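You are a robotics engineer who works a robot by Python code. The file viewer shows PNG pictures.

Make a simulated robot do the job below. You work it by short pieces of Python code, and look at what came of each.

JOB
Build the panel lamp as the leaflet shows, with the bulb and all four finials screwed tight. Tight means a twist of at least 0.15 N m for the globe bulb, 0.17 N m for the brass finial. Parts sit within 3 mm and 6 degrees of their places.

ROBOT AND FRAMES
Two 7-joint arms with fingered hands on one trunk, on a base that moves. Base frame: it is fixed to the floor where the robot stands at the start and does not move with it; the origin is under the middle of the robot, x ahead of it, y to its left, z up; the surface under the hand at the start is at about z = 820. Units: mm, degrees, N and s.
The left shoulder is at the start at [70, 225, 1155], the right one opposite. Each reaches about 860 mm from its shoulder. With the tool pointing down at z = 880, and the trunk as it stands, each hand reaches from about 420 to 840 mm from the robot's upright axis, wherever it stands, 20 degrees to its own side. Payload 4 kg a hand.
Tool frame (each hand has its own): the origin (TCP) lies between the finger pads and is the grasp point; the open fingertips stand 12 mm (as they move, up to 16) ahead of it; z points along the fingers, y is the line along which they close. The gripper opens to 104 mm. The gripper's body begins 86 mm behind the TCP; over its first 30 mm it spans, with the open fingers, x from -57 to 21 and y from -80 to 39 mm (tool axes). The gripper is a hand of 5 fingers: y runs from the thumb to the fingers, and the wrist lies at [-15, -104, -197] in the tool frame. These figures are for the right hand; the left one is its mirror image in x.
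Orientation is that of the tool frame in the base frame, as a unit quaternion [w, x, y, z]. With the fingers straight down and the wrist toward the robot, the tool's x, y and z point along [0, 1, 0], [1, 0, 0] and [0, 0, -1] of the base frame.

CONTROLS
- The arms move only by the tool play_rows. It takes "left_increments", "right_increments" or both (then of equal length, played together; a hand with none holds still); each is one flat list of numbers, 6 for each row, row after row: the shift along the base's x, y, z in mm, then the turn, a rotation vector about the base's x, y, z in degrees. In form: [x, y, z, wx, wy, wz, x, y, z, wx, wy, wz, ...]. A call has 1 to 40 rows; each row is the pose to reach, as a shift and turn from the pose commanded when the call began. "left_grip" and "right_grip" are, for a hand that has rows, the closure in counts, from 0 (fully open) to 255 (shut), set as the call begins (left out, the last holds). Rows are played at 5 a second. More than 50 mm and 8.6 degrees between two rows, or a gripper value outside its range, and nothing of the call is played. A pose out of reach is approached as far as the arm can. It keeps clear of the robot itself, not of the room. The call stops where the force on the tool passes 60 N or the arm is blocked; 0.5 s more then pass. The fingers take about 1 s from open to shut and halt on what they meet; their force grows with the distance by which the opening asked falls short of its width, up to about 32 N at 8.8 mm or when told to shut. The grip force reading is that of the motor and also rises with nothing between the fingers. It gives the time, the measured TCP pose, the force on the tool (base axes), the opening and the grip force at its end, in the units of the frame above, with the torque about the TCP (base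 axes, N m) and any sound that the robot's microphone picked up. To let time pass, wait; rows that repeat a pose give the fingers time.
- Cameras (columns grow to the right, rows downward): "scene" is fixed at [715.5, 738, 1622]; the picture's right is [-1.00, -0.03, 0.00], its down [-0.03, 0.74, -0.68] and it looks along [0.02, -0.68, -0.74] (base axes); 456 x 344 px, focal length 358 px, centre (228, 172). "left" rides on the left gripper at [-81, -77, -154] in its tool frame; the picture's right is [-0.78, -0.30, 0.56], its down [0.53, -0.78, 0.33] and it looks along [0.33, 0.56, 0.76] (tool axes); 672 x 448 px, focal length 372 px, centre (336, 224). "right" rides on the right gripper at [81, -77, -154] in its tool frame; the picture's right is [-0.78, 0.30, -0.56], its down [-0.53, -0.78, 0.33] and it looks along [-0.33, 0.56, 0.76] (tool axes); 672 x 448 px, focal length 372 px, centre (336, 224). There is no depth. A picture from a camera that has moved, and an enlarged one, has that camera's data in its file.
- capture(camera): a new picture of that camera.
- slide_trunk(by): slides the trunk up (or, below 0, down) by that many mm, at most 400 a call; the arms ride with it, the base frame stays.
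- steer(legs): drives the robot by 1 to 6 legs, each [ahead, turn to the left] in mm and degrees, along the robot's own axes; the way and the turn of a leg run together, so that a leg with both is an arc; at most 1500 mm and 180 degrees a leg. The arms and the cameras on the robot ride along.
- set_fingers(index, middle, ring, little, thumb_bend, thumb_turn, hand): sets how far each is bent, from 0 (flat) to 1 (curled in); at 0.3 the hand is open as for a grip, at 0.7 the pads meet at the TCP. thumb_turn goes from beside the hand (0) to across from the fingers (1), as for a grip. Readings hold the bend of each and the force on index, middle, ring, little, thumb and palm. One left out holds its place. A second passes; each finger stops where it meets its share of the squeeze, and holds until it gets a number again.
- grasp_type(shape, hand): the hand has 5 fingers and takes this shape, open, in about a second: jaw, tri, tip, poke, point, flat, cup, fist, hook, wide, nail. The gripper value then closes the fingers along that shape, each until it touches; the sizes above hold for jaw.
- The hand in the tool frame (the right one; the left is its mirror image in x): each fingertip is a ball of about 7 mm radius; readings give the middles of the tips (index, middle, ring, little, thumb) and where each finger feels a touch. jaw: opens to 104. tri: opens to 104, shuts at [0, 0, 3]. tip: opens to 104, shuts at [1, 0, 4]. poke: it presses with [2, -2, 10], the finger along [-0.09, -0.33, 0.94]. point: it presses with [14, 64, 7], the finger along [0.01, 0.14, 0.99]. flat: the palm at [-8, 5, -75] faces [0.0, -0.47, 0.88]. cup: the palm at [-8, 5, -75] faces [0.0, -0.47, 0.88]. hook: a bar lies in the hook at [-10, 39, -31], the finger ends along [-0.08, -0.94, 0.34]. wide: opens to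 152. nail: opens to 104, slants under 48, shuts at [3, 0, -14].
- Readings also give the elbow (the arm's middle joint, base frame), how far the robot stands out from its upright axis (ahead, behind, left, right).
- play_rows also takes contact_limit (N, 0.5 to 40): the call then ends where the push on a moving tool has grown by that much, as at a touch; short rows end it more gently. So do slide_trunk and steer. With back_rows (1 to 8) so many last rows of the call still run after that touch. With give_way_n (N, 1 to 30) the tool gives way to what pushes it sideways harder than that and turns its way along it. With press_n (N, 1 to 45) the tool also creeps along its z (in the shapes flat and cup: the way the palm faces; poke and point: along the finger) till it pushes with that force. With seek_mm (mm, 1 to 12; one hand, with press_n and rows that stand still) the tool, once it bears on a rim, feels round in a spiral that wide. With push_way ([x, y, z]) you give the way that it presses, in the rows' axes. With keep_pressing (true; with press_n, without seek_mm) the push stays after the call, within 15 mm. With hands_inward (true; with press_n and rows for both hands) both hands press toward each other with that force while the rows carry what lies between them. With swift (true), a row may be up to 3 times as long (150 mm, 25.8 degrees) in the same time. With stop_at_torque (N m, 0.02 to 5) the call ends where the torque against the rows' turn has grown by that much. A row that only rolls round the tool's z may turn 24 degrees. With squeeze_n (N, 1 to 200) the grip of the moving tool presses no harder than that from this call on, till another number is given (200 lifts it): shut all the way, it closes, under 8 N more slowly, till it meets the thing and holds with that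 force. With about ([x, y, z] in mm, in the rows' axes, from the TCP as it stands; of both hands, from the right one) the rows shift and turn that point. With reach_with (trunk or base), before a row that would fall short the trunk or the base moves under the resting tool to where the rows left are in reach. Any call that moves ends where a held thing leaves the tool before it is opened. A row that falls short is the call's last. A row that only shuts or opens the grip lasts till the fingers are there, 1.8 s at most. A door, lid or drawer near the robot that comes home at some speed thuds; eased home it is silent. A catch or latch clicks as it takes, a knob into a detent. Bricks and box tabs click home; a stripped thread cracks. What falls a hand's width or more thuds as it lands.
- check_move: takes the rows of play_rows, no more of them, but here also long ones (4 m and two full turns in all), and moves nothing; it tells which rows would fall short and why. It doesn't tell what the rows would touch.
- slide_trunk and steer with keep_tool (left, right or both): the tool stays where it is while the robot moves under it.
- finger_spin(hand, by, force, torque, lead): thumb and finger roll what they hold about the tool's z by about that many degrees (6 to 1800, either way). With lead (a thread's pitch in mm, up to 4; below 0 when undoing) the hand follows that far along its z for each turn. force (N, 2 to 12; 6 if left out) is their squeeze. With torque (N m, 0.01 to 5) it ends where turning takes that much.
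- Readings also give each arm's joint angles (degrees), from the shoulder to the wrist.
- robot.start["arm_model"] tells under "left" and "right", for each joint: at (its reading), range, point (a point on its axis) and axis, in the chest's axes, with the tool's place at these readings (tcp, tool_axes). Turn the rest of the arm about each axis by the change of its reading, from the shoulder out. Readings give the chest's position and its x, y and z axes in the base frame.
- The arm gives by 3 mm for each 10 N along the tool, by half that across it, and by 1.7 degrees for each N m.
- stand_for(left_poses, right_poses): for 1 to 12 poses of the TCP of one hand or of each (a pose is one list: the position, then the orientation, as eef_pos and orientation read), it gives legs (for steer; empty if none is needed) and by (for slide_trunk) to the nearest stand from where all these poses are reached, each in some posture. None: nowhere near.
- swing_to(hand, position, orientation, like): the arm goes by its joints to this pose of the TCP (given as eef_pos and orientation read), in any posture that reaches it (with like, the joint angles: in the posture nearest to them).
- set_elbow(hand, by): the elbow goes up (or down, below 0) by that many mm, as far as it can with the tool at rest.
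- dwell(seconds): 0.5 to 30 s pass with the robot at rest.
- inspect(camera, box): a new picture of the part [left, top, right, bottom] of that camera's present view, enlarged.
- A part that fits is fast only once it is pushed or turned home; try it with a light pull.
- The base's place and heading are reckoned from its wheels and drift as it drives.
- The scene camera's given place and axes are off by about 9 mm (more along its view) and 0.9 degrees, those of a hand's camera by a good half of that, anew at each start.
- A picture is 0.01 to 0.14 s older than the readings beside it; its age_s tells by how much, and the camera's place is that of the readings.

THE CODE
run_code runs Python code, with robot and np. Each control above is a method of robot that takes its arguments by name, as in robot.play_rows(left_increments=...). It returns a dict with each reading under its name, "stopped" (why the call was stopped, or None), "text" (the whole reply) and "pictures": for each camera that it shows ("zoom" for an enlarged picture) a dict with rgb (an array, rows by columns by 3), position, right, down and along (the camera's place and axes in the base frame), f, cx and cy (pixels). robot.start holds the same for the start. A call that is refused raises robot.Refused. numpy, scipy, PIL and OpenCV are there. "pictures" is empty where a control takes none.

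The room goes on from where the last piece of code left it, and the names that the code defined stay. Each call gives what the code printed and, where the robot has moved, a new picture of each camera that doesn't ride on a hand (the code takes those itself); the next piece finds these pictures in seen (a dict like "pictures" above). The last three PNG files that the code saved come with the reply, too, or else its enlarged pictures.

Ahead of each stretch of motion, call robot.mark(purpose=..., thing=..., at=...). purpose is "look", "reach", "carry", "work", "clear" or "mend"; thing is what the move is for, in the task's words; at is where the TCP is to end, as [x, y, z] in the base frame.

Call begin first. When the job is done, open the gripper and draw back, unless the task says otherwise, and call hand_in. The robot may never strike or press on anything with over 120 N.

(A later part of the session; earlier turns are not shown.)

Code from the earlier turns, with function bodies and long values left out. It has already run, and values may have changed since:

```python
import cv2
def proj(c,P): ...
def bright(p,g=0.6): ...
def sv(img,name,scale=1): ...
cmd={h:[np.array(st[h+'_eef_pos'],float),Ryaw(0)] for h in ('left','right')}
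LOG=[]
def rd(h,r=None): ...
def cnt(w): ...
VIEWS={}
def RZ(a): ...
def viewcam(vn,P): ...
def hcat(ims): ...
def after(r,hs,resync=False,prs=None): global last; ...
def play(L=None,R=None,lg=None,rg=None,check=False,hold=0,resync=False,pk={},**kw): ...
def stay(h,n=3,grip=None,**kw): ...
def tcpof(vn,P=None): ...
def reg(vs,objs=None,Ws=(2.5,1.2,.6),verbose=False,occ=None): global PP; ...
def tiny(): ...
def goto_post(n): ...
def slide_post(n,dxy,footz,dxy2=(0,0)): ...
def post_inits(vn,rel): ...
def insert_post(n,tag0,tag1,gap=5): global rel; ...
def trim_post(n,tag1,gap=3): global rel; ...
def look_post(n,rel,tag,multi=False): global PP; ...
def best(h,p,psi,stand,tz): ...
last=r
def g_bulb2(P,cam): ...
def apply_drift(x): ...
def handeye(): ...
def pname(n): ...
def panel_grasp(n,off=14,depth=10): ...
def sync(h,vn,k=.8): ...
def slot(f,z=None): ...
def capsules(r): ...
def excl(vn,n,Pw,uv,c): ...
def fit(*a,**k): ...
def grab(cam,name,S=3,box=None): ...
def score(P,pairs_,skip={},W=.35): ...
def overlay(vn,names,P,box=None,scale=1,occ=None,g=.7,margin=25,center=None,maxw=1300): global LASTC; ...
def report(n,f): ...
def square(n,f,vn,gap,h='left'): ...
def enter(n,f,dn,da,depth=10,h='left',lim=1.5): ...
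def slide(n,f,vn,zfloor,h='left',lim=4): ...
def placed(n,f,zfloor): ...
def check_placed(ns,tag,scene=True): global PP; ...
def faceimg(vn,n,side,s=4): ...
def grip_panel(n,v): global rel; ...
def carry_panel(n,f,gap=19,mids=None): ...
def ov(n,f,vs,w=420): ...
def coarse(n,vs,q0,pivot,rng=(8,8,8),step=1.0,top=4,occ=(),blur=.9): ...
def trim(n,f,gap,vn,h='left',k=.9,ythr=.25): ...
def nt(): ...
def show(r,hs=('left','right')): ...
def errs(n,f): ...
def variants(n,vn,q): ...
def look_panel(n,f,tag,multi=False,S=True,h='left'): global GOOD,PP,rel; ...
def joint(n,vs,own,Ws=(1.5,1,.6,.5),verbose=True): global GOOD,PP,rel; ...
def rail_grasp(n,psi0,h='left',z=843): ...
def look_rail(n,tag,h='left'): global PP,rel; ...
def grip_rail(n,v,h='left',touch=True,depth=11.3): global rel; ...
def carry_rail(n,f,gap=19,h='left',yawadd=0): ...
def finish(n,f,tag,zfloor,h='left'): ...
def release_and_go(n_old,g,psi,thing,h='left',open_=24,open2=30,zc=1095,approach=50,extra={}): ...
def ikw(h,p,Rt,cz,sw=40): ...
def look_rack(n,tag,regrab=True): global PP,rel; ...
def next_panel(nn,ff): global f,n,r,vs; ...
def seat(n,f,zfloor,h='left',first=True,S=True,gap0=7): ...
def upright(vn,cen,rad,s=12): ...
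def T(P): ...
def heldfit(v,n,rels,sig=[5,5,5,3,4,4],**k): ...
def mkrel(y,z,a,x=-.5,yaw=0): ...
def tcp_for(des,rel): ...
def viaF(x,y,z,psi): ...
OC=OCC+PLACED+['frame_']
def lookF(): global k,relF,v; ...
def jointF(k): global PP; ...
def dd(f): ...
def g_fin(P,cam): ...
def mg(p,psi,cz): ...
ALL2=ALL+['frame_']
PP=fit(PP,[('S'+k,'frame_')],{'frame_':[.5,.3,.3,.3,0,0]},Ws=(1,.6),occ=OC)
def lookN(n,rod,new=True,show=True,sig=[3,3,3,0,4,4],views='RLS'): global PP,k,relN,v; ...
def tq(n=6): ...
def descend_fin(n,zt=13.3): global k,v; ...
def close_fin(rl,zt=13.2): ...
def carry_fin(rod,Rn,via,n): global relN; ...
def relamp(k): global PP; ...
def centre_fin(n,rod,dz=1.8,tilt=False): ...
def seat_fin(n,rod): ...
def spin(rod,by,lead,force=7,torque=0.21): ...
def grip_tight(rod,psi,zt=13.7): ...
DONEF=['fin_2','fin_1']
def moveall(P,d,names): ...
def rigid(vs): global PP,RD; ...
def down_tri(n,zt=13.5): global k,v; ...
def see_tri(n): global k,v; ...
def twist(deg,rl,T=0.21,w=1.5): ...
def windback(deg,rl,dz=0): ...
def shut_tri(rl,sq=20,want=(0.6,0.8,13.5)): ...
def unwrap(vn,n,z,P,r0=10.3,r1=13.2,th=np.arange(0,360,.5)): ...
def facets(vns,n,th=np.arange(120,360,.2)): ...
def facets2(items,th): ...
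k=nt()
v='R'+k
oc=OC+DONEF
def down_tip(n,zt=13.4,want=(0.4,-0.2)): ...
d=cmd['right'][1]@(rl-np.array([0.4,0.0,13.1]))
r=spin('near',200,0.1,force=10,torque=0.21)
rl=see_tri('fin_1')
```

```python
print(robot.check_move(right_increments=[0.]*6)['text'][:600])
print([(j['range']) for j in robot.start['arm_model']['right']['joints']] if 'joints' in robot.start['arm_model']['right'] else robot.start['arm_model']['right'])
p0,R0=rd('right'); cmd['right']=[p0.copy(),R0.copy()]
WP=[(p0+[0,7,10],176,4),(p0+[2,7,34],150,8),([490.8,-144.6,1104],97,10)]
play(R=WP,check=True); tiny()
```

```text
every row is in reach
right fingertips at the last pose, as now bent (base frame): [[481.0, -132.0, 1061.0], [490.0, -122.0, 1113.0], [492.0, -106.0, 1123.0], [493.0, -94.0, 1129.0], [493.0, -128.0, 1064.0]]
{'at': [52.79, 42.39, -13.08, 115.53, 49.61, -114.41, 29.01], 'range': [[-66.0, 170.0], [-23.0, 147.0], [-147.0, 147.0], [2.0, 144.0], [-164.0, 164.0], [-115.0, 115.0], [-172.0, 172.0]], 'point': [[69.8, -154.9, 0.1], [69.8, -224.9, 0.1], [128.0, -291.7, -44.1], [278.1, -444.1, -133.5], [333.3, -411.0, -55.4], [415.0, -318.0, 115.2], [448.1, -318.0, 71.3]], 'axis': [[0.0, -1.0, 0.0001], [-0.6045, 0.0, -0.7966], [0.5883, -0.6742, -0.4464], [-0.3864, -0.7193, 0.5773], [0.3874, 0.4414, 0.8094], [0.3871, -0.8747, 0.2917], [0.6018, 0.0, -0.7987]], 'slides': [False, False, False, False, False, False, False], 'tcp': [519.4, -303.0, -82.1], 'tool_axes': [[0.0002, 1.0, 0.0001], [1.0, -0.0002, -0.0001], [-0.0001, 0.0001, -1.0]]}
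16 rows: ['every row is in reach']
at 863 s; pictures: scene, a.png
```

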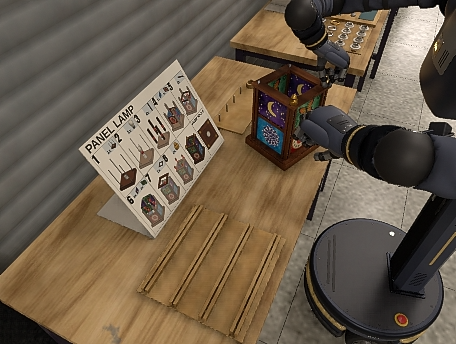

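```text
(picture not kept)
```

```python
robot.mark(purpose='mend',thing='brass finial',at=[490.8,-144.6,1104])
r=play(R=WP,rg=cnt(32),hold=2)
print(r['right_joint angles'])
k=nt(); v='R'+k
grab('right',v); grab('left','L'+k,S=4,box=[336,0,672,300]); grab('scene','S'+k,S=6,box=[228,30,372,180])
Pb=dict(PP); rigid('S'+k)
reg([v,'L'+k],ALL2+DONEF,occ=oc,Ws=(4,2.5,1.2,.6,.5)); print(PP['v_'+v],PP['v_L'+k])
sv(facets2([('R131','fin_1',Pb),(v,'fin_1',PP)],np.arange(90,330,.2)),'a.png')
sv(overlay('S'+k,ALL2+DONEF,PP,occ=OC+DONEF),'b.png')
```

```text
right: [ 493.3 -147.5 1102.1] yaw 96.8 F [-0.3, 0.4, 0.6] T [0.03, 0.02, -0.01] open 33.1 ff [0.0, 0.0, 0.0, 0.1, 0.0, 0.1] elbow [370.7, -513.5, 1252.3]
[80.1, 47.8, -76.5, 123.2, 108.1, -68.0, -34.6]
frame_ [ 0.06 -0.03  0.07]; lamp_ [-0.08 -0.26 -0.  ]; post_1 [ 0.2  -0.88  0.  ]; post_2 [-0.31  0.13  0.  ]; post_3 [-0.56 -0.55  0.  ]; post_4 [ 0.46 -0.23  0.  ]; fin_2 [0.08 0.11 0.  ]; fin_1 [0.32 0.55 0.  ]; 
-> [ 0.01 -0.08  0.03]
frame_ [ 0.04  0.08 -0.01]; lamp_ [-0.08 -0.18 -0.03]; post_1 [ 0.19 -0.9   0.  ]; post_2 [-0.28  0.14  0.  ]; post_3 [-0.59 -0.52  0.  ]; post_4 [ 0.41 -0.23  0.  ]; fin_2 [0.12 0.19 0.  ]; fin_1 [0.31 0.67 0.  ]; 
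-> [-0.01  0.01 -0.02]
S134/frame_ 140/154 0.18
  frame_ [ 581.99 -146.19 1044.94   43.77   -0.      0.05] +- [0.09 0.09 0.08]
[ 582.6  -146.39  850.93   43.9     0.01    0.06] {'far': array([ 674.8 , -148.2 , 1059.78]), 'left': array([ 584.57,  -54.44, 1059.89]), 'near': array([ 490.81, -144.68, 1059.96]), 'right': array([ 581.05, -238.43, 1059.85])}
[ 0.19  0.24  0.34 -0.1  -0.01 -0.03] [-1.08  0.37 -0.05 -0.03 -0.03  0.08]
at 867 s; pictures: scene, a.png, b.png
```

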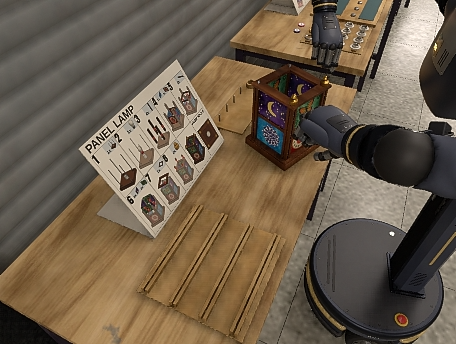

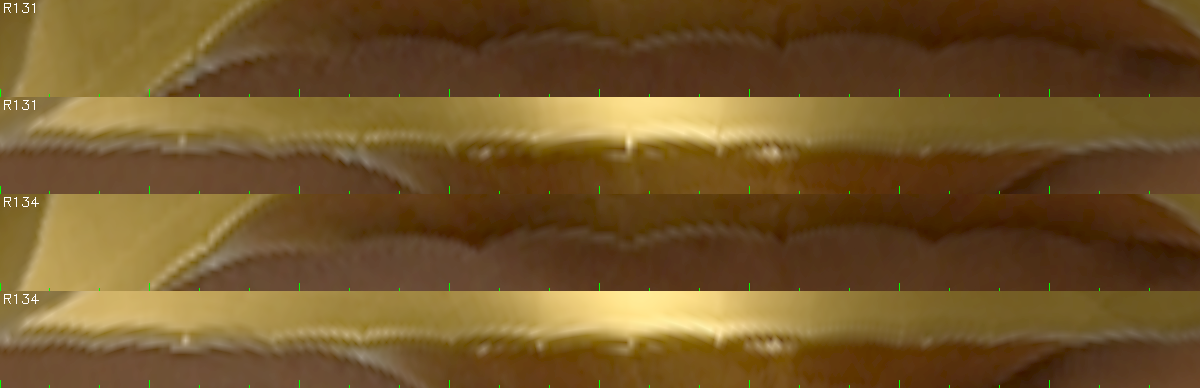

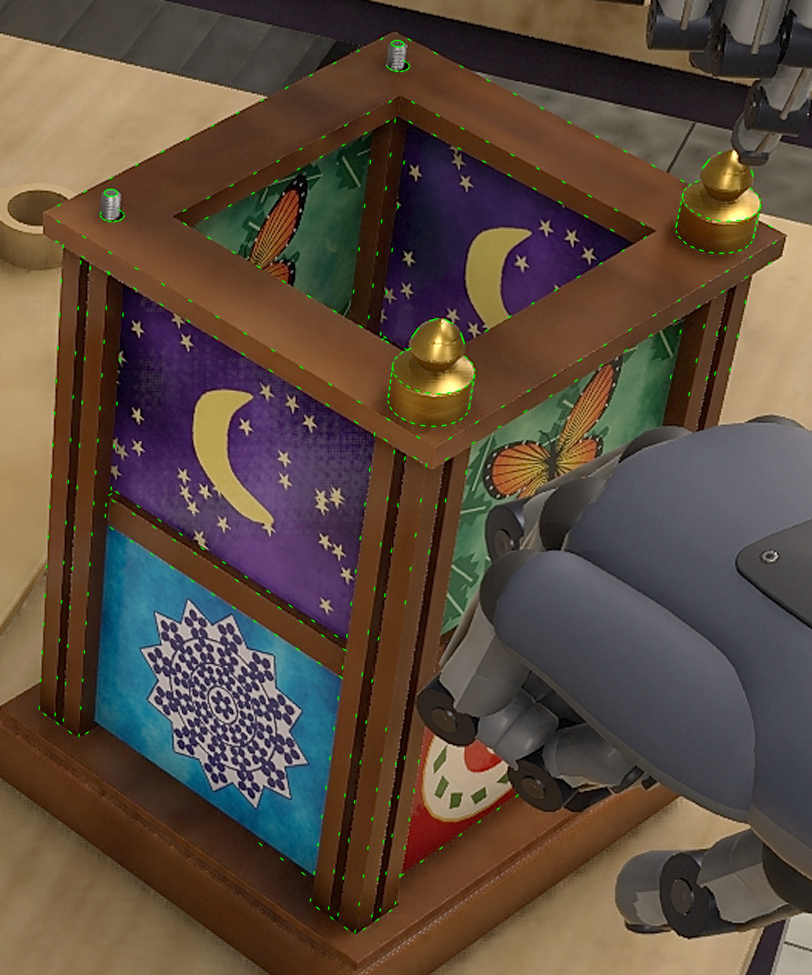

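```python
robot.mark(purpose='reach',thing='brass finial',at=[490.8,-144.6,1065.5])
rl=down_tip('fin_1',zt=13.1)
```

```text
right: [ 489.8 -145.5 1066.3] yaw 96.9 F [-0.4, 0.4, -0.9] T [0.0, 0.0, 0.01] open 33.1 ff [0.0, 0.0, 0.0, 0.0, 0.1, 0.1] elbow [364.8, -517.0, 1238.5]
in tool [-1.3   0.69 13.24] [-1.16  0.61 13.1 ] None None [[-0.4, 23.1, 3.6], [-8.9, -3.6, -46.7], [0.2, -24.3, 3.2]]
at 870 s; pictures: scene, a.png
```

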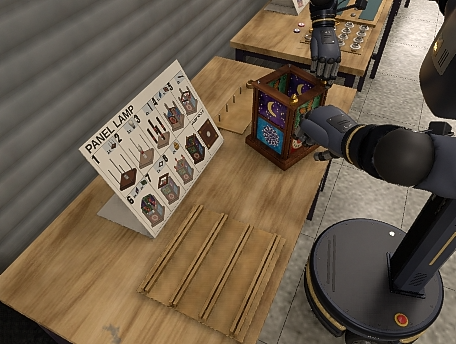

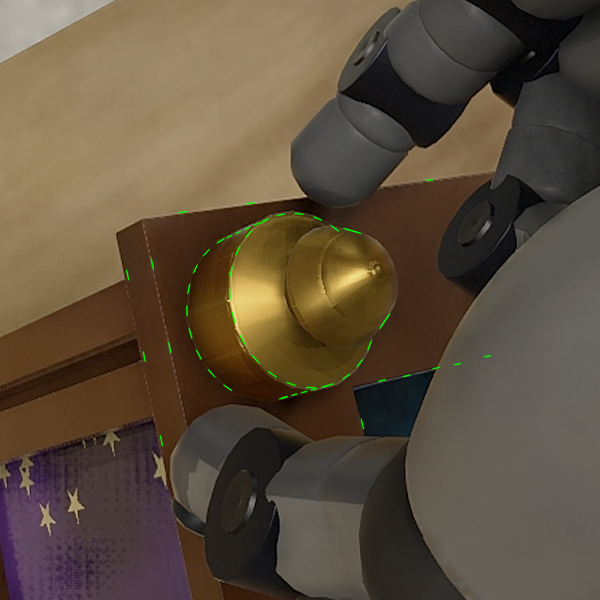

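```python
def nudge(rl,want):
    d=cmd['right'][1]@(rl-np.array(want)); return play(R=[(cmd['right'][0]+d,None,2)],pk=dict(ease=.3),hold=2)
def pr(r): print('  tips',[r['right_fingertips'][i] for i in (0,4)],'touch',r.get('right_touch') and [r['right_touch'][i] for i in (0,4)],'mean F',r.get('right_mean force'),'grip',r['right_grasp_force'])
nudge(rl,(0.4,0.0,13.0)); rl=see_tri('fin_1')
if abs(rl[0]-.4)<.8:
    r=stay('right',2,grip=255,squeeze_n=7); pr(r)
    r=stay('right',3,squeeze_n=14); pr(r)
```

```text
right: [ 491.6 -144.5 1066.1] yaw 96.9 F [-0.2, -0.9, 0.5] T [-0.02, -0.03, 0.01] open 33.1 ff [0.1, 0.0, 0.0, 0.0, 0.0, 0.0] elbow [365.7, -513.2, 1236.3]
in tool [ 1.11 -0.35 13.02] [ 1.25 -0.42 12.89] None None [[-0.4, 23.1, 3.6], [-8.9, -3.6, -46.7], [0.2, -24.3, 3.2]]
at 871 s; pictures: scene, a.png
```

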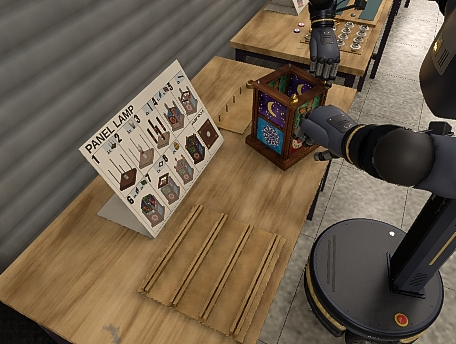

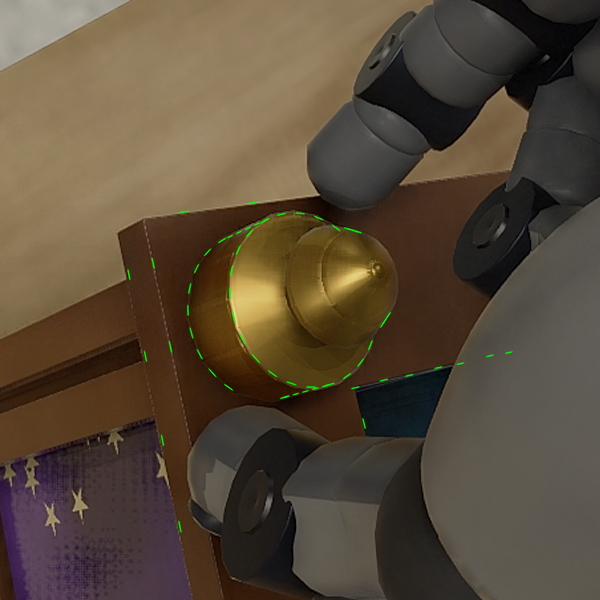

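```python
r=stay('right',2,grip=255,squeeze_n=7); pr(r)
r=stay('right',3,grip=255,squeeze_n=14); pr(r)
grab('right','Ta',S=8,box=[280,230,390,345]); sv(bright(VIEWS['Ta'],.7),'a.png')
```

```text
right: [ 490.7 -144.4 1065.5] yaw 96.9 F [0.4, 0.0, 0.2] T [-0.01, 0.0, -0.02] open 17.0 ff [4.8, 0.0, 0.0, 0.0, 4.8, 0.1] elbow [365.7, -513.2, 1236.3]
  tips [[0.7, 12.1, 2.9], [-0.5, -16.3, 1.6]] touch [[0.4, 10.9, 3.0], [-0.1, -12.9, 0.2]] mean F [-0.2, 0.0, 0.19] grip 6.9
right: [ 490.  -144.7 1064.5] yaw 96.9 F [-1.4, 0.8, 0.9] T [-0.06, 0.0, 0.03] open 12.9 ff [0.0, 0.0, 0.0, 0.0, 0.0, 0.1] elbow [365.7, -513.2, 1236.3]
  tips [[1.9, 10.8, 2.9], [0.7, -15.1, 2.1]] touch None mean F [-1.28, 1.19, 1.15] grip 14.2
at 873 s; pictures: scene, a.png
```

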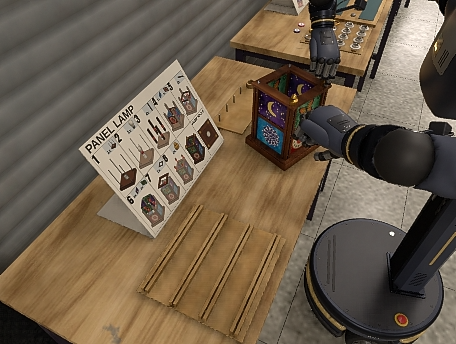

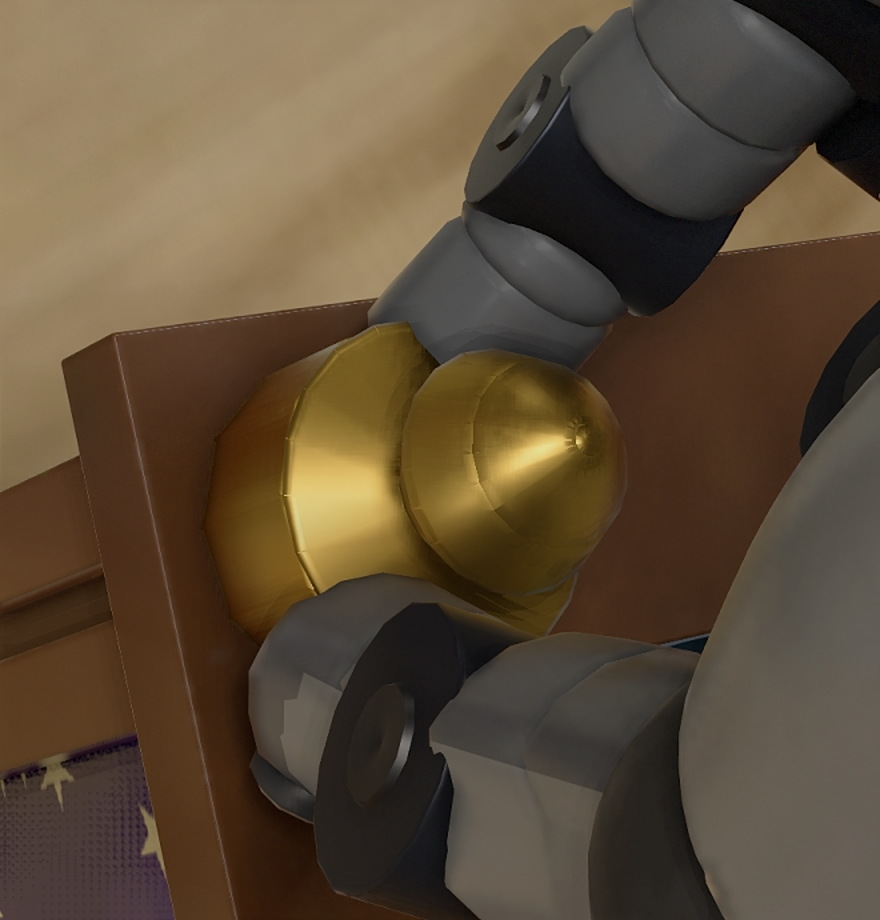

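```python
for i in range(2):
    x=robot.dwell(seconds=.5); after(x,['right']); pr(x)
    if np.linalg.norm(x['right_mean force'][:2])>3.5: 
        x=stay('right',2,grip=cnt(33)); break
tiny()
```

```text
right: [ 490.  -144.9 1064.7] yaw 96.9 F [-0.8, 0.5, 0.2] T [-0.02, -0.03, 0.01] open 11.9 ff [11.0, 0.1, 0.0, 0.1, 10.7, 0.0] elbow [365.7, -513.2, 1236.3]
  tips [[1.9, 10.8, 2.9], [0.7, -15.1, 2.1]] touch [[2.1, 10.4, 3.7], [0.4, -13.5, 1.4]] mean F [-1.0, 0.87, 1.44] grip 13.8
right: [ 491.1 -143.2 1065.6] yaw 97.0 F [-2.2, 1.1, -0.1] T [-0.02, -0.13, 0.01] open 10.0 ff [0.0, 0.0, 0.1, 0.1, 0.0, 0.0] elbow [365.7, -513.2, 1236.3]
  tips [[1.6, 10.4, 4.2], [0.8, -16.0, 3.3]] touch None mean F [-1.81, 1.09, 1.83] grip 14.0
at 874 s; pictures: scene, a.png
```

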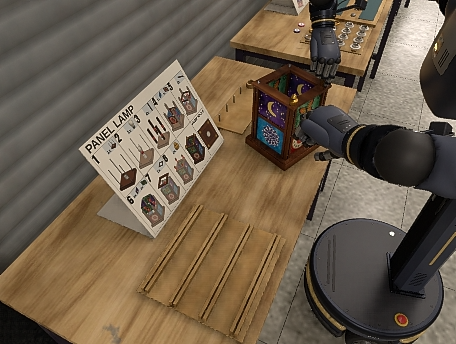

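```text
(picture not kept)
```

```python
robot.mark(purpose='work',thing='brass finial',at=[490.8,-144.6,1065])
p0,R0=cmd['right']; p1=p0+R0@[-.7,-.3,.3]
r=play(R=[(p1,RZ(-3)@R0),(p1,RZ(-36)@R0)],pk=dict(w=2.0,ease=.5),stop_at_torque=0.2,squeeze_n=17)
print(r['stopped']); pr(r)
TT=[r['right_wrist_torque'][2]]
for i in range(3):
    if np.linalg.norm(last['right_contact_force'][:2])>5.5: break
    x=robot.dwell(seconds=.5); after(x,['right']); pr(x); TT.append(x['right_wrist_torque'][2])
print(TT); tiny()
```

```text
right: [ 489.2 -143.1 1065.3] yaw 61.4 F [-4.0, 1.2, 0.5] T [-0.06, -0.08, 0.04] open 8.0 ff [0.0, 0.0, 0.0, 0.0, 0.0, 0.1] elbow [340.7, -530.2, 1241.9]
None
  tips [[4.8, 8.5, 3.5], [-7.2, -14.1, 1.4]] touch None mean F None grip 17.0
right: [ 488.9 -143.1 1065.3] yaw 61.3 F [-4.0, 1.5, -0.2] T [-0.03, -0.1, 0.02] open 8.1 ff [0.0, 0.1, 0.0, 0.0, 0.0, 0.0] elbow [343.1, -534.6, 1243.2]
  tips [[4.8, 8.5, 3.5], [-7.2, -14.1, 1.4]] touch None mean F [-5.14, 2.03, 2.09] grip 16.3
right: [ 488.9 -143.1 1065.3] yaw 61.3 F [-5.4, 3.4, 2.1] T [0.11, 0.19, 0.11] open 8.1 ff [14.9, 0.0, 0.0, 0.0, 13.7, 0.0] elbow [343.1, -534.6, 1243.2]
  tips [[4.8, 8.5, 3.5], [-7.2, -14.1, 1.4]] touch [[4.5, 7.9, 4.1], [-5.4, -13.8, 1.3]] mean F [-4.78, 2.89, 1.62] grip 16.9
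[0.04, 0.02, 0.11]
at 879 s; pictures: scene, a.png
```

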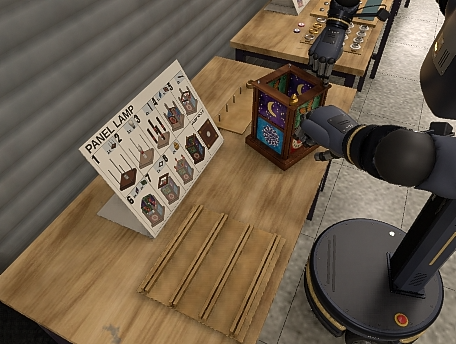

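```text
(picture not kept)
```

```python
ims=[]
c0=PP['fin_1'][:3]+[0,0,10]
cl=viewcam('L'+k if 'L'+k in VIEWS else 'L134',PP); uv=proj(cl,c0); u0=uv[0]/4+336; v0=uv[1]/4
grab('left','Lq',S=12,box=[int(u0-36),max(int(v0-30),0),int(u0+36),int(v0+30)])
cs=viewcam('S134',PP); uv=proj(cs,c0); u0=uv[0]/6+228; v0=uv[1]/6+30
grab('scene','Sq',S=24,box=[int(u0-14),int(v0-14),int(u0+14),int(v0+14)])
grab('right','Rq',S=8,box=[280,230,390,345])
sv(hcat([bright(VIEWS['Lq'],.6),bright(VIEWS['Sq'],.6)]),'a.png')
img=bright(VIEWS['Rq'],.6).copy(); cr=viewcam('Rq',PP); p,Rm=tcpof('Rq')
for q_ in (last['right_fingertips'][0],last['right_fingertips'][4]):
    P_=p+Rm@q_; uv=proj(cr,P_); rp=7*cr['f']/((P_-cr['position'])@cr['along']); cv2.circle(img,(int(uv[0]),int(uv[1])),int(rp),(0,255,0),1)
for q_ in (last['right_touch'][0],last['right_touch'][4]):
    uv=proj(cr,p+Rm@q_); cv2.circle(img,(int(uv[0]),int(uv[1])),4,(255,0,0),-1)
sv(img,'b.png')
```

```text
at 879 s; pictures: a.png, b.png
```

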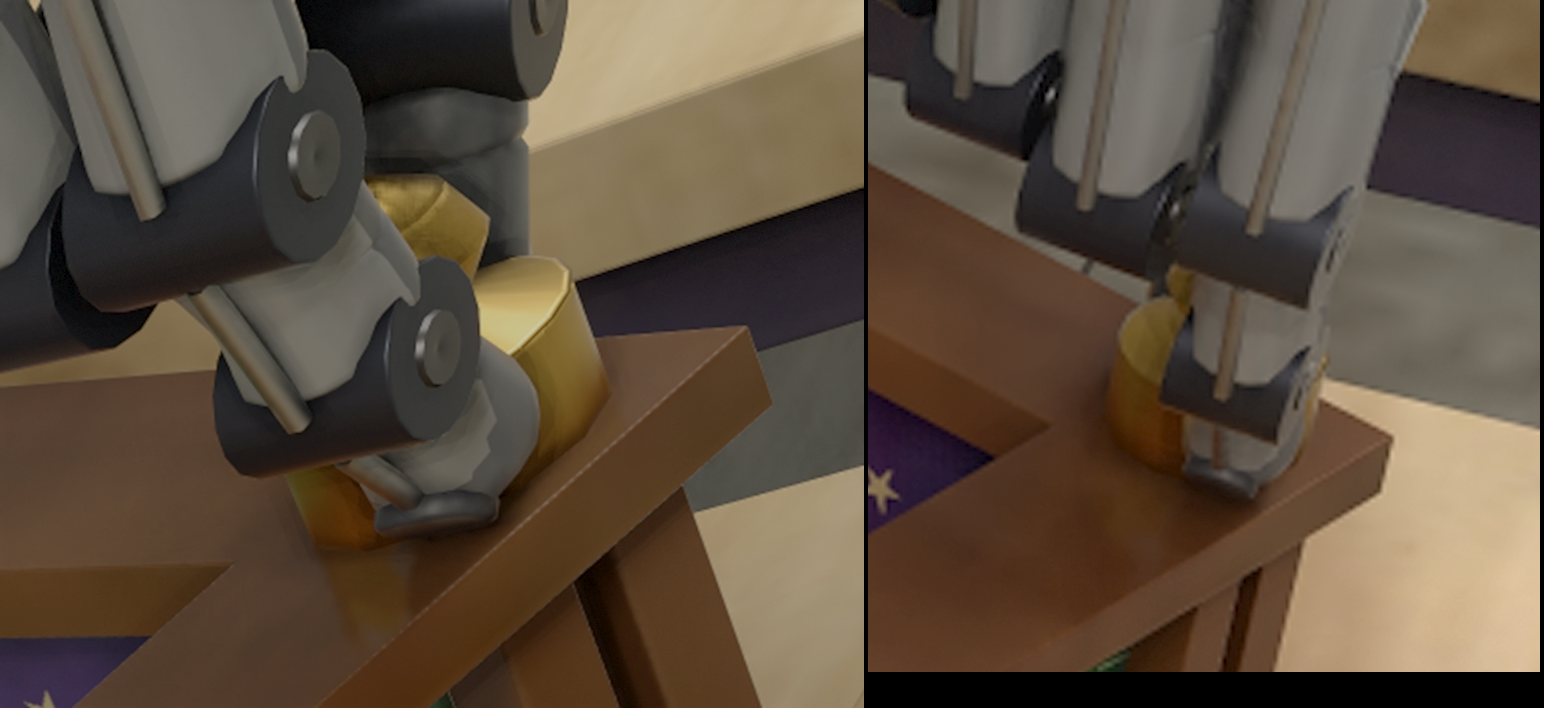

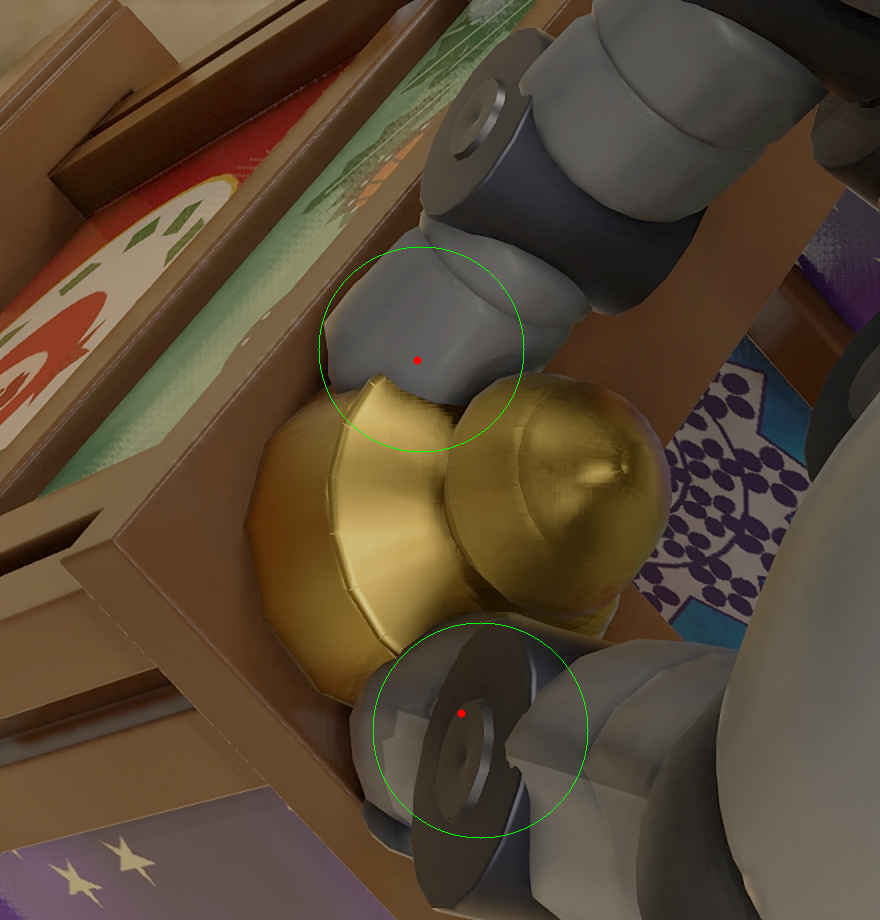

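```python
r=stay('right',2,grip=cnt(33),squeeze_n=8)
for l in LOG:
    if 10<l['t']<115 and 'right_fingertips' in l:
        for h in ('right','left'):
            T=l.get(h+'_touch')
            if T: print(l['t'],h,l[h+'_shape'],'open',l[h+'_opening'],'grip',l[h+'_grasp_force'],'ff',l[h+'_finger forces'],'Tz',l[h+'_wrist_torque'][2],'\n    tips',[l[h+'_fingertips'][i] for i in (0,4)],'touch',T[0],T[4])
print()
for l in LOG:
    if l['t']>585 and l['right_grasp_force']>3:
        tp=np.array(l['right_fingertips']); T=l.get('right_touch')
        print(l['t'],l['right_shape'],'open',l['right_opening'],'grip',l['right_grasp_force'],'ff',l['right_finger forces'][0],l['right_finger forces'][4],'gap',round(np.linalg.norm(tp[0]-tp[4]),1),'bend',l['right_bend'][0],l['right_bend'][4],'F',l['right_contact_force'],'T',l['right_wrist_torque'])
tiny()
```

```text
right: [ 493.8 -145.5 1066. ] yaw 60.8 F [0.4, -0.7, 1.5] T [0.05, 0.02, 0.02] open 31.7 ff [0.0, 0.1, 0.1, 0.0, 0.0, 0.0] elbow [341.7, -535.0, 1245.0]
12.5 right tip open 39.5 grip 9.6 ff [8.6, 0.0, 0.1, 0.0, 8.4, 0.1] Tz 0.01 
    tips [[1.0, 25.4, 4.6], [-0.1, -28.5, 2.7]] touch [0.6, 22.0, 4.3] [-0.1, -22.8, 3.2]
15.6 right tip open 39.8 grip 8.7 ff [8.7, 0.0, 0.0, 0.0, 9.3, 0.0] Tz 0.01 
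    tips [[0.7, 24.7, 4.1], [0.3, -29.0, 2.5]] touch [0.0, 20.2, 3.8] [0.1, -23.0, 3.3]
16.1 right tip open 39.8 grip 8.9 ff [9.5, 0.0, 0.0, 0.0, 8.8, 0.0] Tz 0.02 
    tips [[-0.4, 25.7, 3.5], [0.3, -29.0, 2.5]] touch [0.0, 21.2, 3.4] [-0.2, -22.5, 3.0]
84.3 right tip open 39.3 grip 11.9 ff [11.3, 0.1, 0.0, 0.1, 10.6, 0.1] Tz 0.02 
    tips [[0.8, 26.5, 3.4], [-0.4, -26.8, 2.9]] touch [-0.9, 21.7, 3.6] [0.0, -21.7, 3.5]
86.6 right tip open 38.3 grip 11.7 ff [11.6, 0.0, 0.1, 0.1, 12.2, 0.0] Tz 0.24 
    tips [[0.2, 26.0, 3.8], [-2.2, -26.7, 3.1]] touch [-0.3, 22.5, 3.9] [-0.6, -22.0, 2.8]
96.2 right tri open 14.1 grip 7.0 ff [3.1, 2.7, 0.0, 0.0, 7.0, 0.1] Tz -0.01 
    tips [[8.6, 12.6, 4.4], [0.1, -13.9, 2.6]] touch [8.9, 8.0, 3.5] [0.4, -8.5, 1.5]
100.0 right tri open 13.6 grip 6.7 ff [3.4, 2.7, 0.0, 0.1, 12.3, 0.0] Tz 0.01 
    tips [[8.9, 12.6, 3.5], [0.1, -13.9, 2.6]] touch [9.3, 7.9, 3.5] [0.2, -9.0, 0.0]
101.5 right tri open 13.6 grip 7.2 ff [3.4, 2.7, 0.1, 0.1, 12.2, 0.0] Tz 0.03 
    tips [[8.9, 12.6, 3.5], [0.1, -13.9, 2.6]] touch [9.6, 7.9, 4.2] [0.4, -9.3, -0.5]
103.6 right tri open 13.6 grip 7.1 ff [3.4, 2.5, 0.1, 0.1, 12.1, 0.1] Tz -0.03 
    tips [[8.9, 12.6, 3.5], [0.1, -13.9, 2.6]] touch [9.4, 7.8, 4.2] [-0.6, -9.1, -0.3]
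113.1 right tri open 14.4 grip 9.7 ff [4.9, 4.2, 0.1, 0.1, 16.9, 0.0] Tz -0.04 
    tips [[8.9, 12.6, 3.5], [-0.2, -12.5, 2.2]] touch [8.6, 8.0, 3.9] [0.1, -8.7, 1.0]

587.9 tip open 19.7 grip 8.6 ff 7.2 7.1 gap 32.3 bend 0.63 0.62 F [-0.3, -0.8, -0.2] T [0.0, -0.01, 0.01]
592.7 tip open 19.7 grip 8.0 ff 7.3 7.2 gap 32.2 bend 0.63 0.62 F [-0.6, -0.1, -0.6] T [0.02, -0.03, 0.02]
594.0 tip open 19.7 grip 7.7 ff 7.2 7.0 gap 31.0 bend 0.63 0.62 F [-0.3, 0.2, -0.8] T [0.0, 0.0, -0.01]
596.2 tip open 17.1 grip 7.5 ff 7.8 7.2 gap 32.4 bend 0.63 0.63 F [0.0, -0.2, -0.7] T [-0.06, 0.04, 0.02]
680.0 tip open 13.6 grip 19.7 ff 20.2 18.8 gap 24.5 bend 0.69 0.64 F [1.4, 0.8, 0.0] T [0.1, -0.03, -0.06]
686.7 tip open 9.7 grip 20.1 ff 23.8 26.3 gap 24.1 bend 0.69 0.65 F [1.8, -0.8, 0.7] T [-0.04, -0.08, 0.15]
700.0 tip open 18.8 grip 8.2 ff 7.9 7.8 gap 33.3 bend 0.62 0.63 F [0.1, 0.0, 0.1] T [-0.02, -0.03, 0.0]
704.8 tip open 16.6 grip 7.6 ff 8.0 7.9 gap 33.5 bend 0.61 0.64 F [0.1, 0.9, -0.6] T [0.0, -0.03, 0.04]
706.1 tip open 16.6 grip 8.1 ff 8.1 7.9 gap 33.5 bend 0.61 0.64 F [-1.3, -0.2, -0.1] T [0.01, 0.01, 0.02]
708.3 tip open 16.0 grip 8.0 ff 8.0 8.0 gap 33.5 bend 0.61 0.65 F [-0.2, 0.5, 2.1] T [0.0, 0.0, 0.0]
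770.1 tip open 19.5 grip 20.6 ff 15.0 15.0 gap 25.2 bend 0.67 0.64 F [-3.7, -2.1, 0.6] T [0.01, -0.05, 0.01]
781.6 tri open 15.6 grip 18.4 ff 8.2 15.4 gap 30.7 bend 0.65 0.63 F [-1.1, -0.8, -0.9] T [-0.03, 0.02, -0.05]
789.1 tri open 15.3 grip 17.8 ff 9.4 15.5 gap 28.3 bend 0.67 0.63 F [-3.8, 2.8, -0.6] T [0.01, -0.04, 0.12]
796.9 tri open 15.0 grip 19.9 ff 9.8 17.4 gap 31.1 bend 0.65 0.63 F [-0.8, 0.5, 0.3] T [-0.02, 0.0, -0.03]
797.5 tri open 14.9 grip 20.3 ff 9.7 17.6 gap 31.1 bend 0.65 0.63 F [-1.8, 0.5, -0.5] T [-0.02, 0.02, 0.01]
805.4 tri open 3.5 grip 19.9 ff 13.8 29.3 gap 17.9 bend 0.64 0.68 F [-0.8, -1.9, 1.7] T [-0.28, 0.12, -0.09]
813.3 tri open 13.9 grip 13.9 ff 5.8 11.5 gap 25.6 bend 0.66 0.65 F [1.8, -0.6, -1.3] T [0.12, -0.07, 0.03]
818.4 tri open 3.6 grip 20.2 ff 13.6 27.1 gap 20.6 bend 0.63 0.69 F [8.3, -2.7, 1.3] T [-0.18, -0.03, 0.04]
863.0 tip open 0.0 grip 9.1 ff 1.8 2.1 gap 13.1 bend 0.68 0.7 F [-1.1, 2.4, 0.3] T [0.0, 0.0, 0.04]
872.2 tip open 17.0 grip 6.9 ff 4.8 4.8 gap 28.5 bend 0.66 0.63 F [0.4, 0.0, 0.2] T [-0.01, 0.0, -0.02]
873.0 tip open 12.9 grip 14.2 ff 0.0 0.0 gap 25.9 bend 0.67 0.64 F [-1.4, 0.8, 0.9] T [-0.06, 0.0, 0.03]
873.5 tip open 11.9 grip 13.8 ff 11.0 10.7 gap 25.9 bend 0.67 0.64 F [-0.8, 0.5, 0.2] T [-0.02, -0.03, 0.01]
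874.0 tip open 10.0 grip 14.0 ff 0.0 0.0 gap 26.4 bend 0.67 0.64 F [-2.2, 1.1, -0.1] T [-0.02, -0.13, 0.01]
878.2 tip open 8.0 grip 17.0 ff 0.0 0.0 gap 25.7 bend 0.7 0.65 F [-4.0, 1.2, 0.5] T [-0.06, -0.08, 0.04]
878.7 tip open 8.1 grip 16.3 ff 0.0 0.0 gap 25.7 bend 0.69 0.65 F [-4.0, 1.5, -0.2] T [-0.03, -0.1, 0.02]
879.2 tip open 8.1 grip 16.9 ff 14.9 13.7 gap 25.7 bend 0.69 0.65 F [-5.4, 3.4, 2.1] T [0.11, 0.19, 0.11]
at 881 s; pictures: scene, a.png
```

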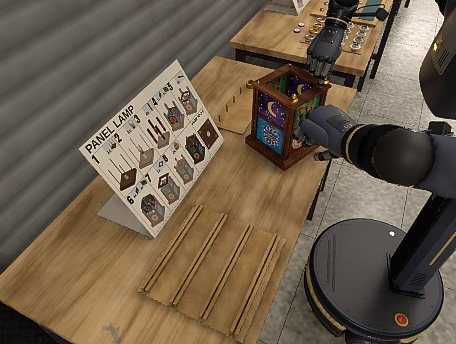

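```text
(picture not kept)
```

```python
robot.mark(purpose='mend',thing='brass finial',at=[490.8,-144.6,1066.2])
p0,R0=cmd['right']; Rz=RZ(38)
r=play(R=[(p0+Rz@R0@[.5,0,0]*0+RZ(36)@R0@[.7,.3,0]+[0,0,1.1],Rz@R0)],pk=dict(w=7.5,ease=1),hold=2)
k=nt(); grab('scene','S'+k,S=6,box=[228,30,372,180]); Pb=dict(PP); rigid('S'+k)
rl=see_tri('fin_1')
sv(facets2([('R134','fin_1',Pb),(v,'fin_1',PP)],np.arange(90,330,.2)),'b.png')
```

```text
right: [ 490.3 -143.3 1064.8] yaw 98.9 F [0.3, 0.3, -0.1] T [0.01, -0.02, 0.04] open 30.9 ff [0.0, 0.0, 0.0, 0.0, 0.1, 0.0] elbow [365.1, -515.6, 1235.7]
frame_ [ 0.38 -0.06 -0.02]; lamp_ [ 0.28 -0.26  0.04]; post_1 [ 0.52 -0.67  0.  ]; post_2 [-0.1  -0.28  0.  ]; post_3 [-0.19 -0.48  0.  ]; post_4 [ 0.86 -0.34  0.  ]; fin_2 [0.33 0.04 0.  ]; fin_1 [0.83 0.37 0.  ]; 
-> [ 0.35 -0.1   0.03]
frame_ [ 0.04  0.05 -0.06]; lamp_ [-0.07 -0.16  0.01]; post_1 [ 0.18 -0.66  0.  ]; post_2 [-0.4  -0.19  0.  ]; post_3 [-0.54 -0.38  0.  ]; post_4 [ 0.47 -0.28  0.  ]; fin_2 [0.02 0.13 0.  ]; fin_1 [0.48 0.52 0.  ]; 
-> [-0. -0. -0.]
S137/frame_ 132/144 0.18
  frame_ [ 582.37 -146.25 1044.94   43.74   -0.      0.05] +- [0.08 0.1  0.08]
[ 582.95 -146.5   850.93   43.93    0.01    0.06] {'far': array([ 675.15, -148.27, 1059.78]), 'left': array([ 584.88,  -54.55, 1059.89]), 'near': array([ 491.16, -144.82, 1059.96]), 'right': array([ 581.43, -238.54, 1059.85])}
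in tool [-0.09 -1.45 13.48] [-0.01 -1.7  13.42] None None [[0.1, 23.6, 3.3], [-9.6, -4.3, -46.9], [-0.1, -24.6, 3.5]]
at 882 s; pictures: scene, a.png, b.png
```

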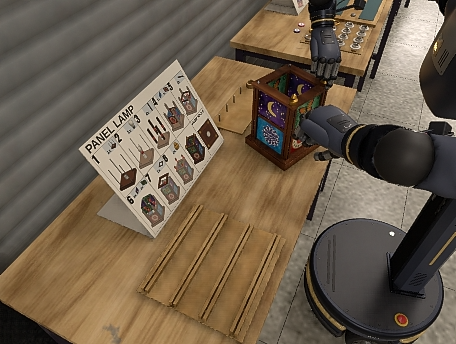

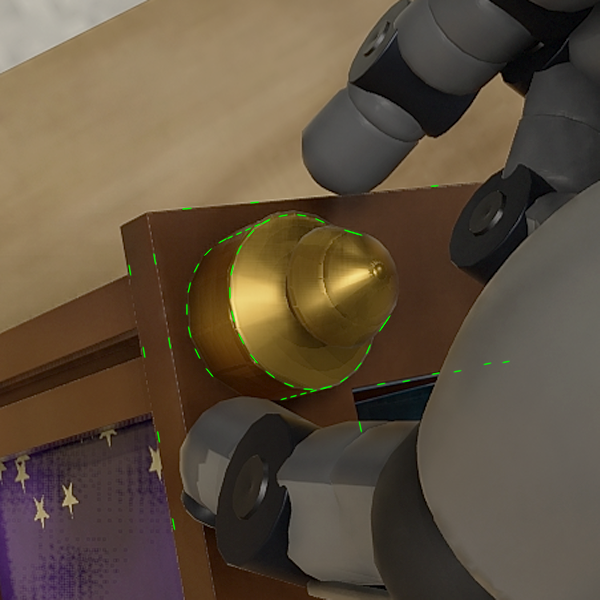

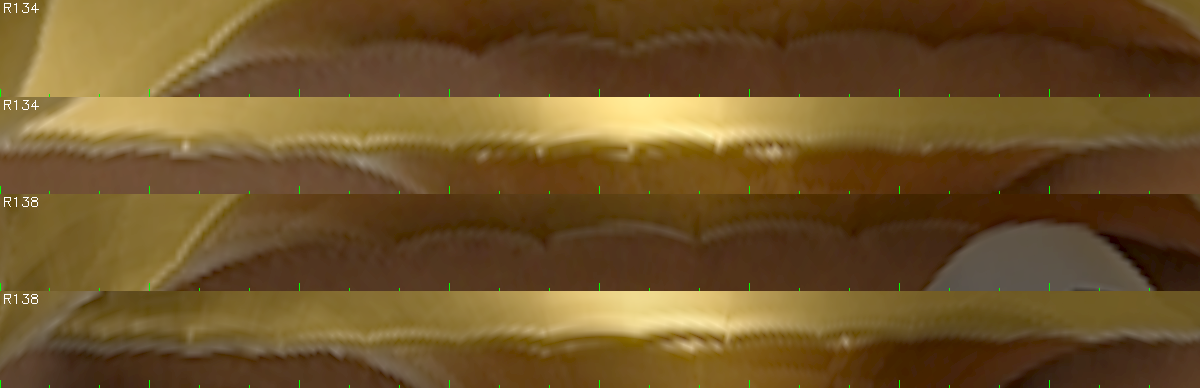

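```python
keys=set()
for l in LOG: keys|=set(l.keys())
print(sorted(k_ for k_ in keys if not k_.startswith(('left','right'))))
for l in LOG:
    ex={k_:l[k_] for k_ in l if any(s in k_.lower() for s in ('sound','heard','micro'))}
    if ex: print(l['t'],ex)
k=nt(); grab('left','L'+k,S=4,box=[336,0,672,300]); reg(['L'+k],ALL2,occ=oc,Ws=(4,2.5,1.2,.6,.5))
ims=[]
for n in DONEF:
    cl=viewcam('L'+k,PP); uv=proj(cl,PP[n][:3]+[0,0,6]); u0=uv[0]/4+336; v0=uv[1]/4
    grab('left','Lf'+n,S=14,box=[int(u0-24),int(v0-20),int(u0+24),int(v0+20)]); PP['v_Lf'+n]=PP['v_L'+k].copy()
    ims.append(bright(VIEWS['Lf'+n],.55))
sv(hcat(ims),'a.png')
grab('right','Rq',S=10,box=[285,250,355,320]); sv(bright(VIEWS['Rq'],.5),'b.png')
```

```text
['chest axes', 'chest position', 'fingers rolled', 'robot x, y, heading', 'stands out', 'stopped', 'stopped in row 10 (right hand)', 'stopped in row 12 (left hand)', 'stopped in row 12 (right hand)', 'stopped in row 13 (left hand)', 'stopped in row 13 (right hand)', 'stopped in row 16 (right hand)', 'stopped in row 17 (left hand)', 'stopped in row 17 (right hand)', 'stopped in row 24 (right hand)', 'stopped in row 7 (left hand)', 'stopped in row 7 (right hand)', 'stopped in row 8 (left hand)', 'stopped in row 8 (right hand)', 'strokes', 't', 'text', 'trunk travel left (down, up)']
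at 882 s; pictures: a.png, b.png
```

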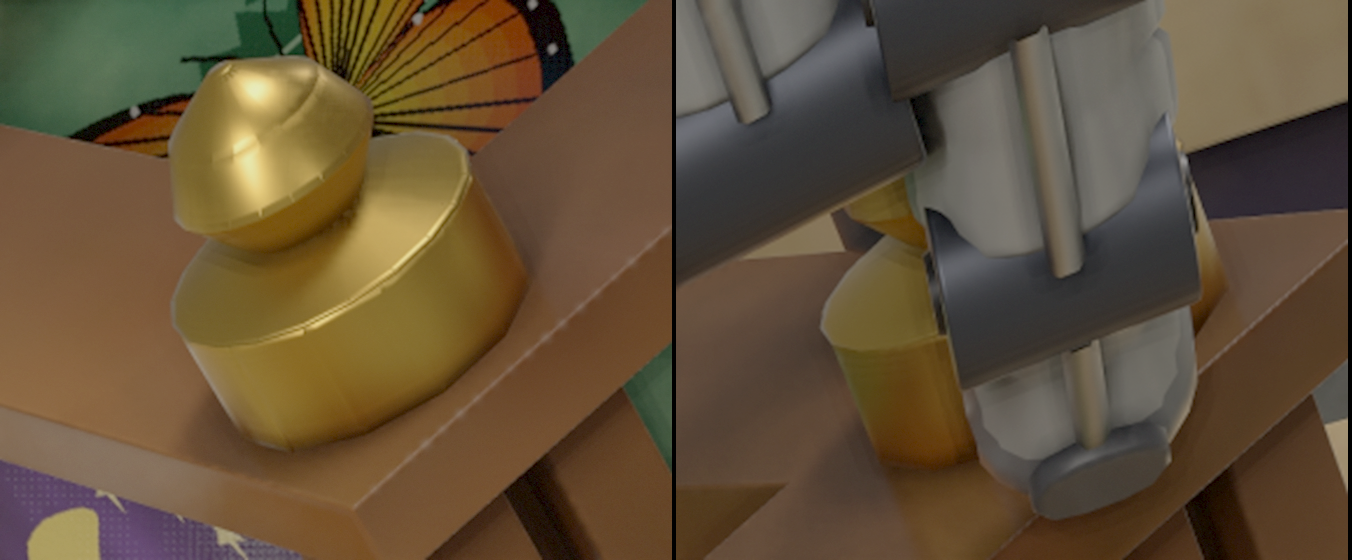

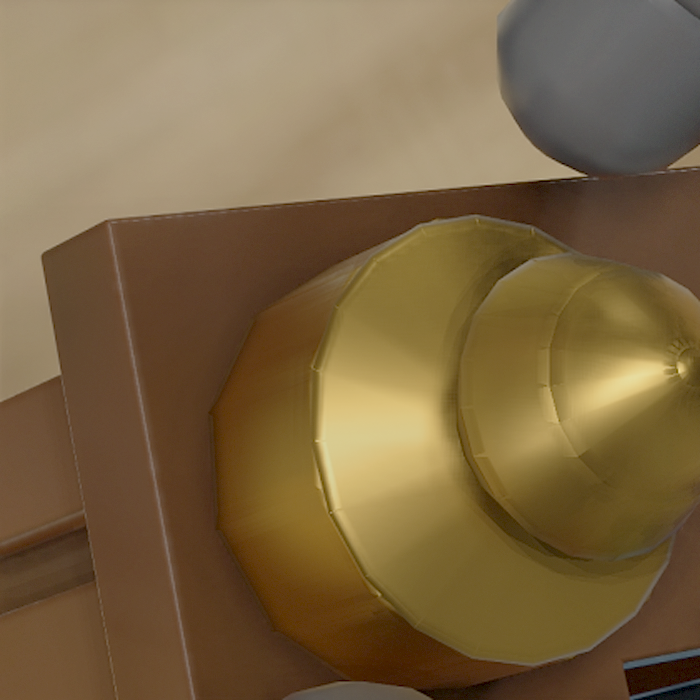

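```python
def gap(r): tp=np.array(r['right_fingertips']); return round(float(np.linalg.norm(tp[0]-tp[4])),1)
d=cmd['right'][1]@np.array([-.2,-.9,-.2])
r=play(R=[(cmd['right'][0]+d,None,2)],pk=dict(ease=.3),rg=255,squeeze_n=7,hold=1)
r=stay('right',3); pr(r); print('gap',gap(r))
rl=see_tri('fin_1')
```

```text
right: [ 491.9 -145.2 1064.5] yaw 98.8 F [0.2, 0.7, -0.3] T [0.03, 0.02, -0.04] open 19.3 ff [5.6, 0.0, 0.0, 0.0, 5.2, 0.2] elbow [365.0, -514.6, 1235.4]
right: [ 491.9 -145.2 1064.6] yaw 98.8 F [0.7, 0.8, -0.7] T [0.0, 0.03, -0.02] open 19.0 ff [5.5, 0.0, 0.0, 0.0, 5.2, 0.1] elbow [365.0, -514.6, 1235.4]
  tips [[-0.7, 14.8, 2.8], [-0.8, -15.0, 2.1]] touch [[1.1, 11.7, 1.5], [0.1, -12.4, 1.8]] mean F [0.22, 0.23, -0.03] grip 7.6
gap 29.8
in tool [ 1.21  0.87 12.84] [ 1.29  0.67 12.8 ] None [[1.1, 11.7, 1.5], None, None, None, [0.1, -12.4, 1.8]] [[-0.7, 14.8, 2.8], [-8.7, -3.1, -59.1], [-0.8, -15.0, 2.1]]
at 885 s; pictures: scene, a.png
```

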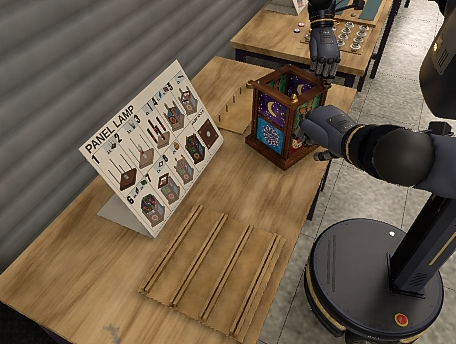

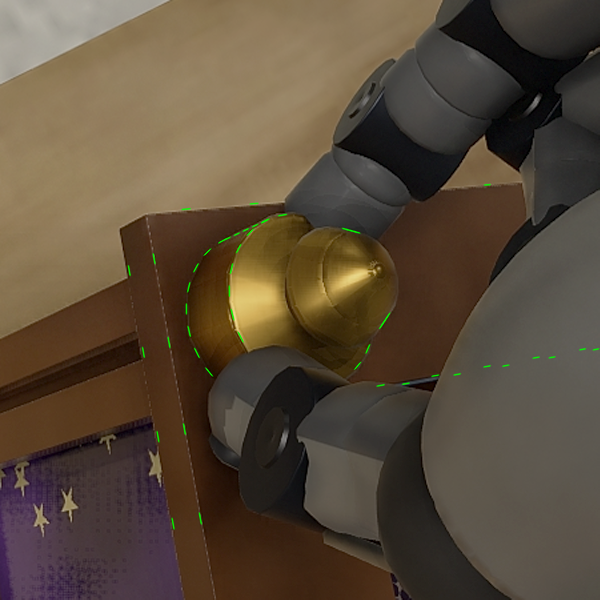

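```python
robot.mark(purpose='work',thing='brass finial',at=[491.2,-144.8,1065])
r=play(R=[(cmd['right'][0]+cmd['right'][1]@np.array([.5,0,0]),None,2)],pk=dict(ease=.3),rg=255,squeeze_n=22,hold=1); pr(r); print('gap',gap(r))
Ft=cmd['right'][1].T@np.array(r['right_contact_force']); print('F tool',Ft.round(1))
def twist2(deg,shift=(0,0,0),T=0.21,w=2.0,n=3,**kw):
    p0,R0=cmd['right']; p1=p0+R0@np.array(shift,float)
    r=play(R=[(p1,RZ(-3)@R0),(p1,RZ(-deg)@R0)],pk=dict(w=w,ease=.5),stop_at_torque=T,**kw)
    print(r['stopped']); pr(r); TT=[r['right_wrist_torque'][2]]
    for i in range(n):
        if np.linalg.norm(last['right_contact_force'][:2])>5.5: break
        x=robot.dwell(seconds=.5); after(x,['right']); pr(x); TT.append(x['right_wrist_torque'][2])
    print('twist',TT,np.mean(TT).round(3)); return r,TT
if abs(Ft[0])<3:
    r,TT=twist2(40,shift=(-.3*Ft[0],0,0),contact_limit=6)
else: r=stay('right',2,grip=cnt(33),squeeze_n=8)
tiny()
```

```text
right: [ 492.1 -145.3 1063.3] yaw 98.7 F [3.0, -1.3, -0.3] T [0.06, -0.02, -0.02] open 15.7 ff [18.1, 0.1, 0.1, 0.0, 18.5, 0.0] elbow [365.0, -514.6, 1235.4]
  tips [[0.8, 13.0, 3.9], [-0.1, -13.1, 2.0]] touch [[1.0, 11.5, 2.2], [1.3, -11.0, 1.2]] mean F None grip 22.3
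gap 26.2
F tool [-2.8 -1.8  0.3]
right: [ 491.  -141.4 1068.9] yaw 62.8 F [1.6, 6.4, 4.0] T [-0.04, 0.06, -0.05] open 5.5 ff [9.2, 0.1, 0.0, 0.0, 0.0, 0.0] elbow [341.1, -530.8, 1244.9]
   t 890.4 STOP stopped in row 21 (right hand): the force on the tool changed by as much as was asked; the 
stopped in row 21 (right hand): the force on the tool changed by as much as was asked; the commanded pose now lies on the row's line, as far along as the tool got
  tips [[5.4, -10.0, -3.8], [-3.5, 11.1, -5.7]] touch [[3.9, -9.0, -2.8], None] mean F None grip 22.4
twist [-0.05] -0.05
at 890 s; pictures: scene, a.png
```

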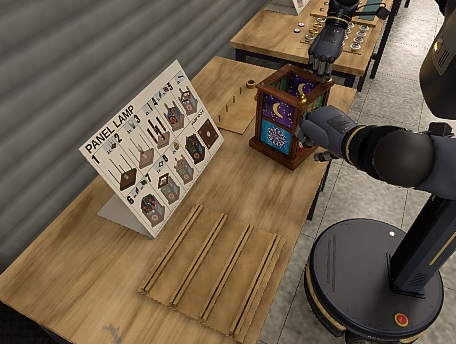

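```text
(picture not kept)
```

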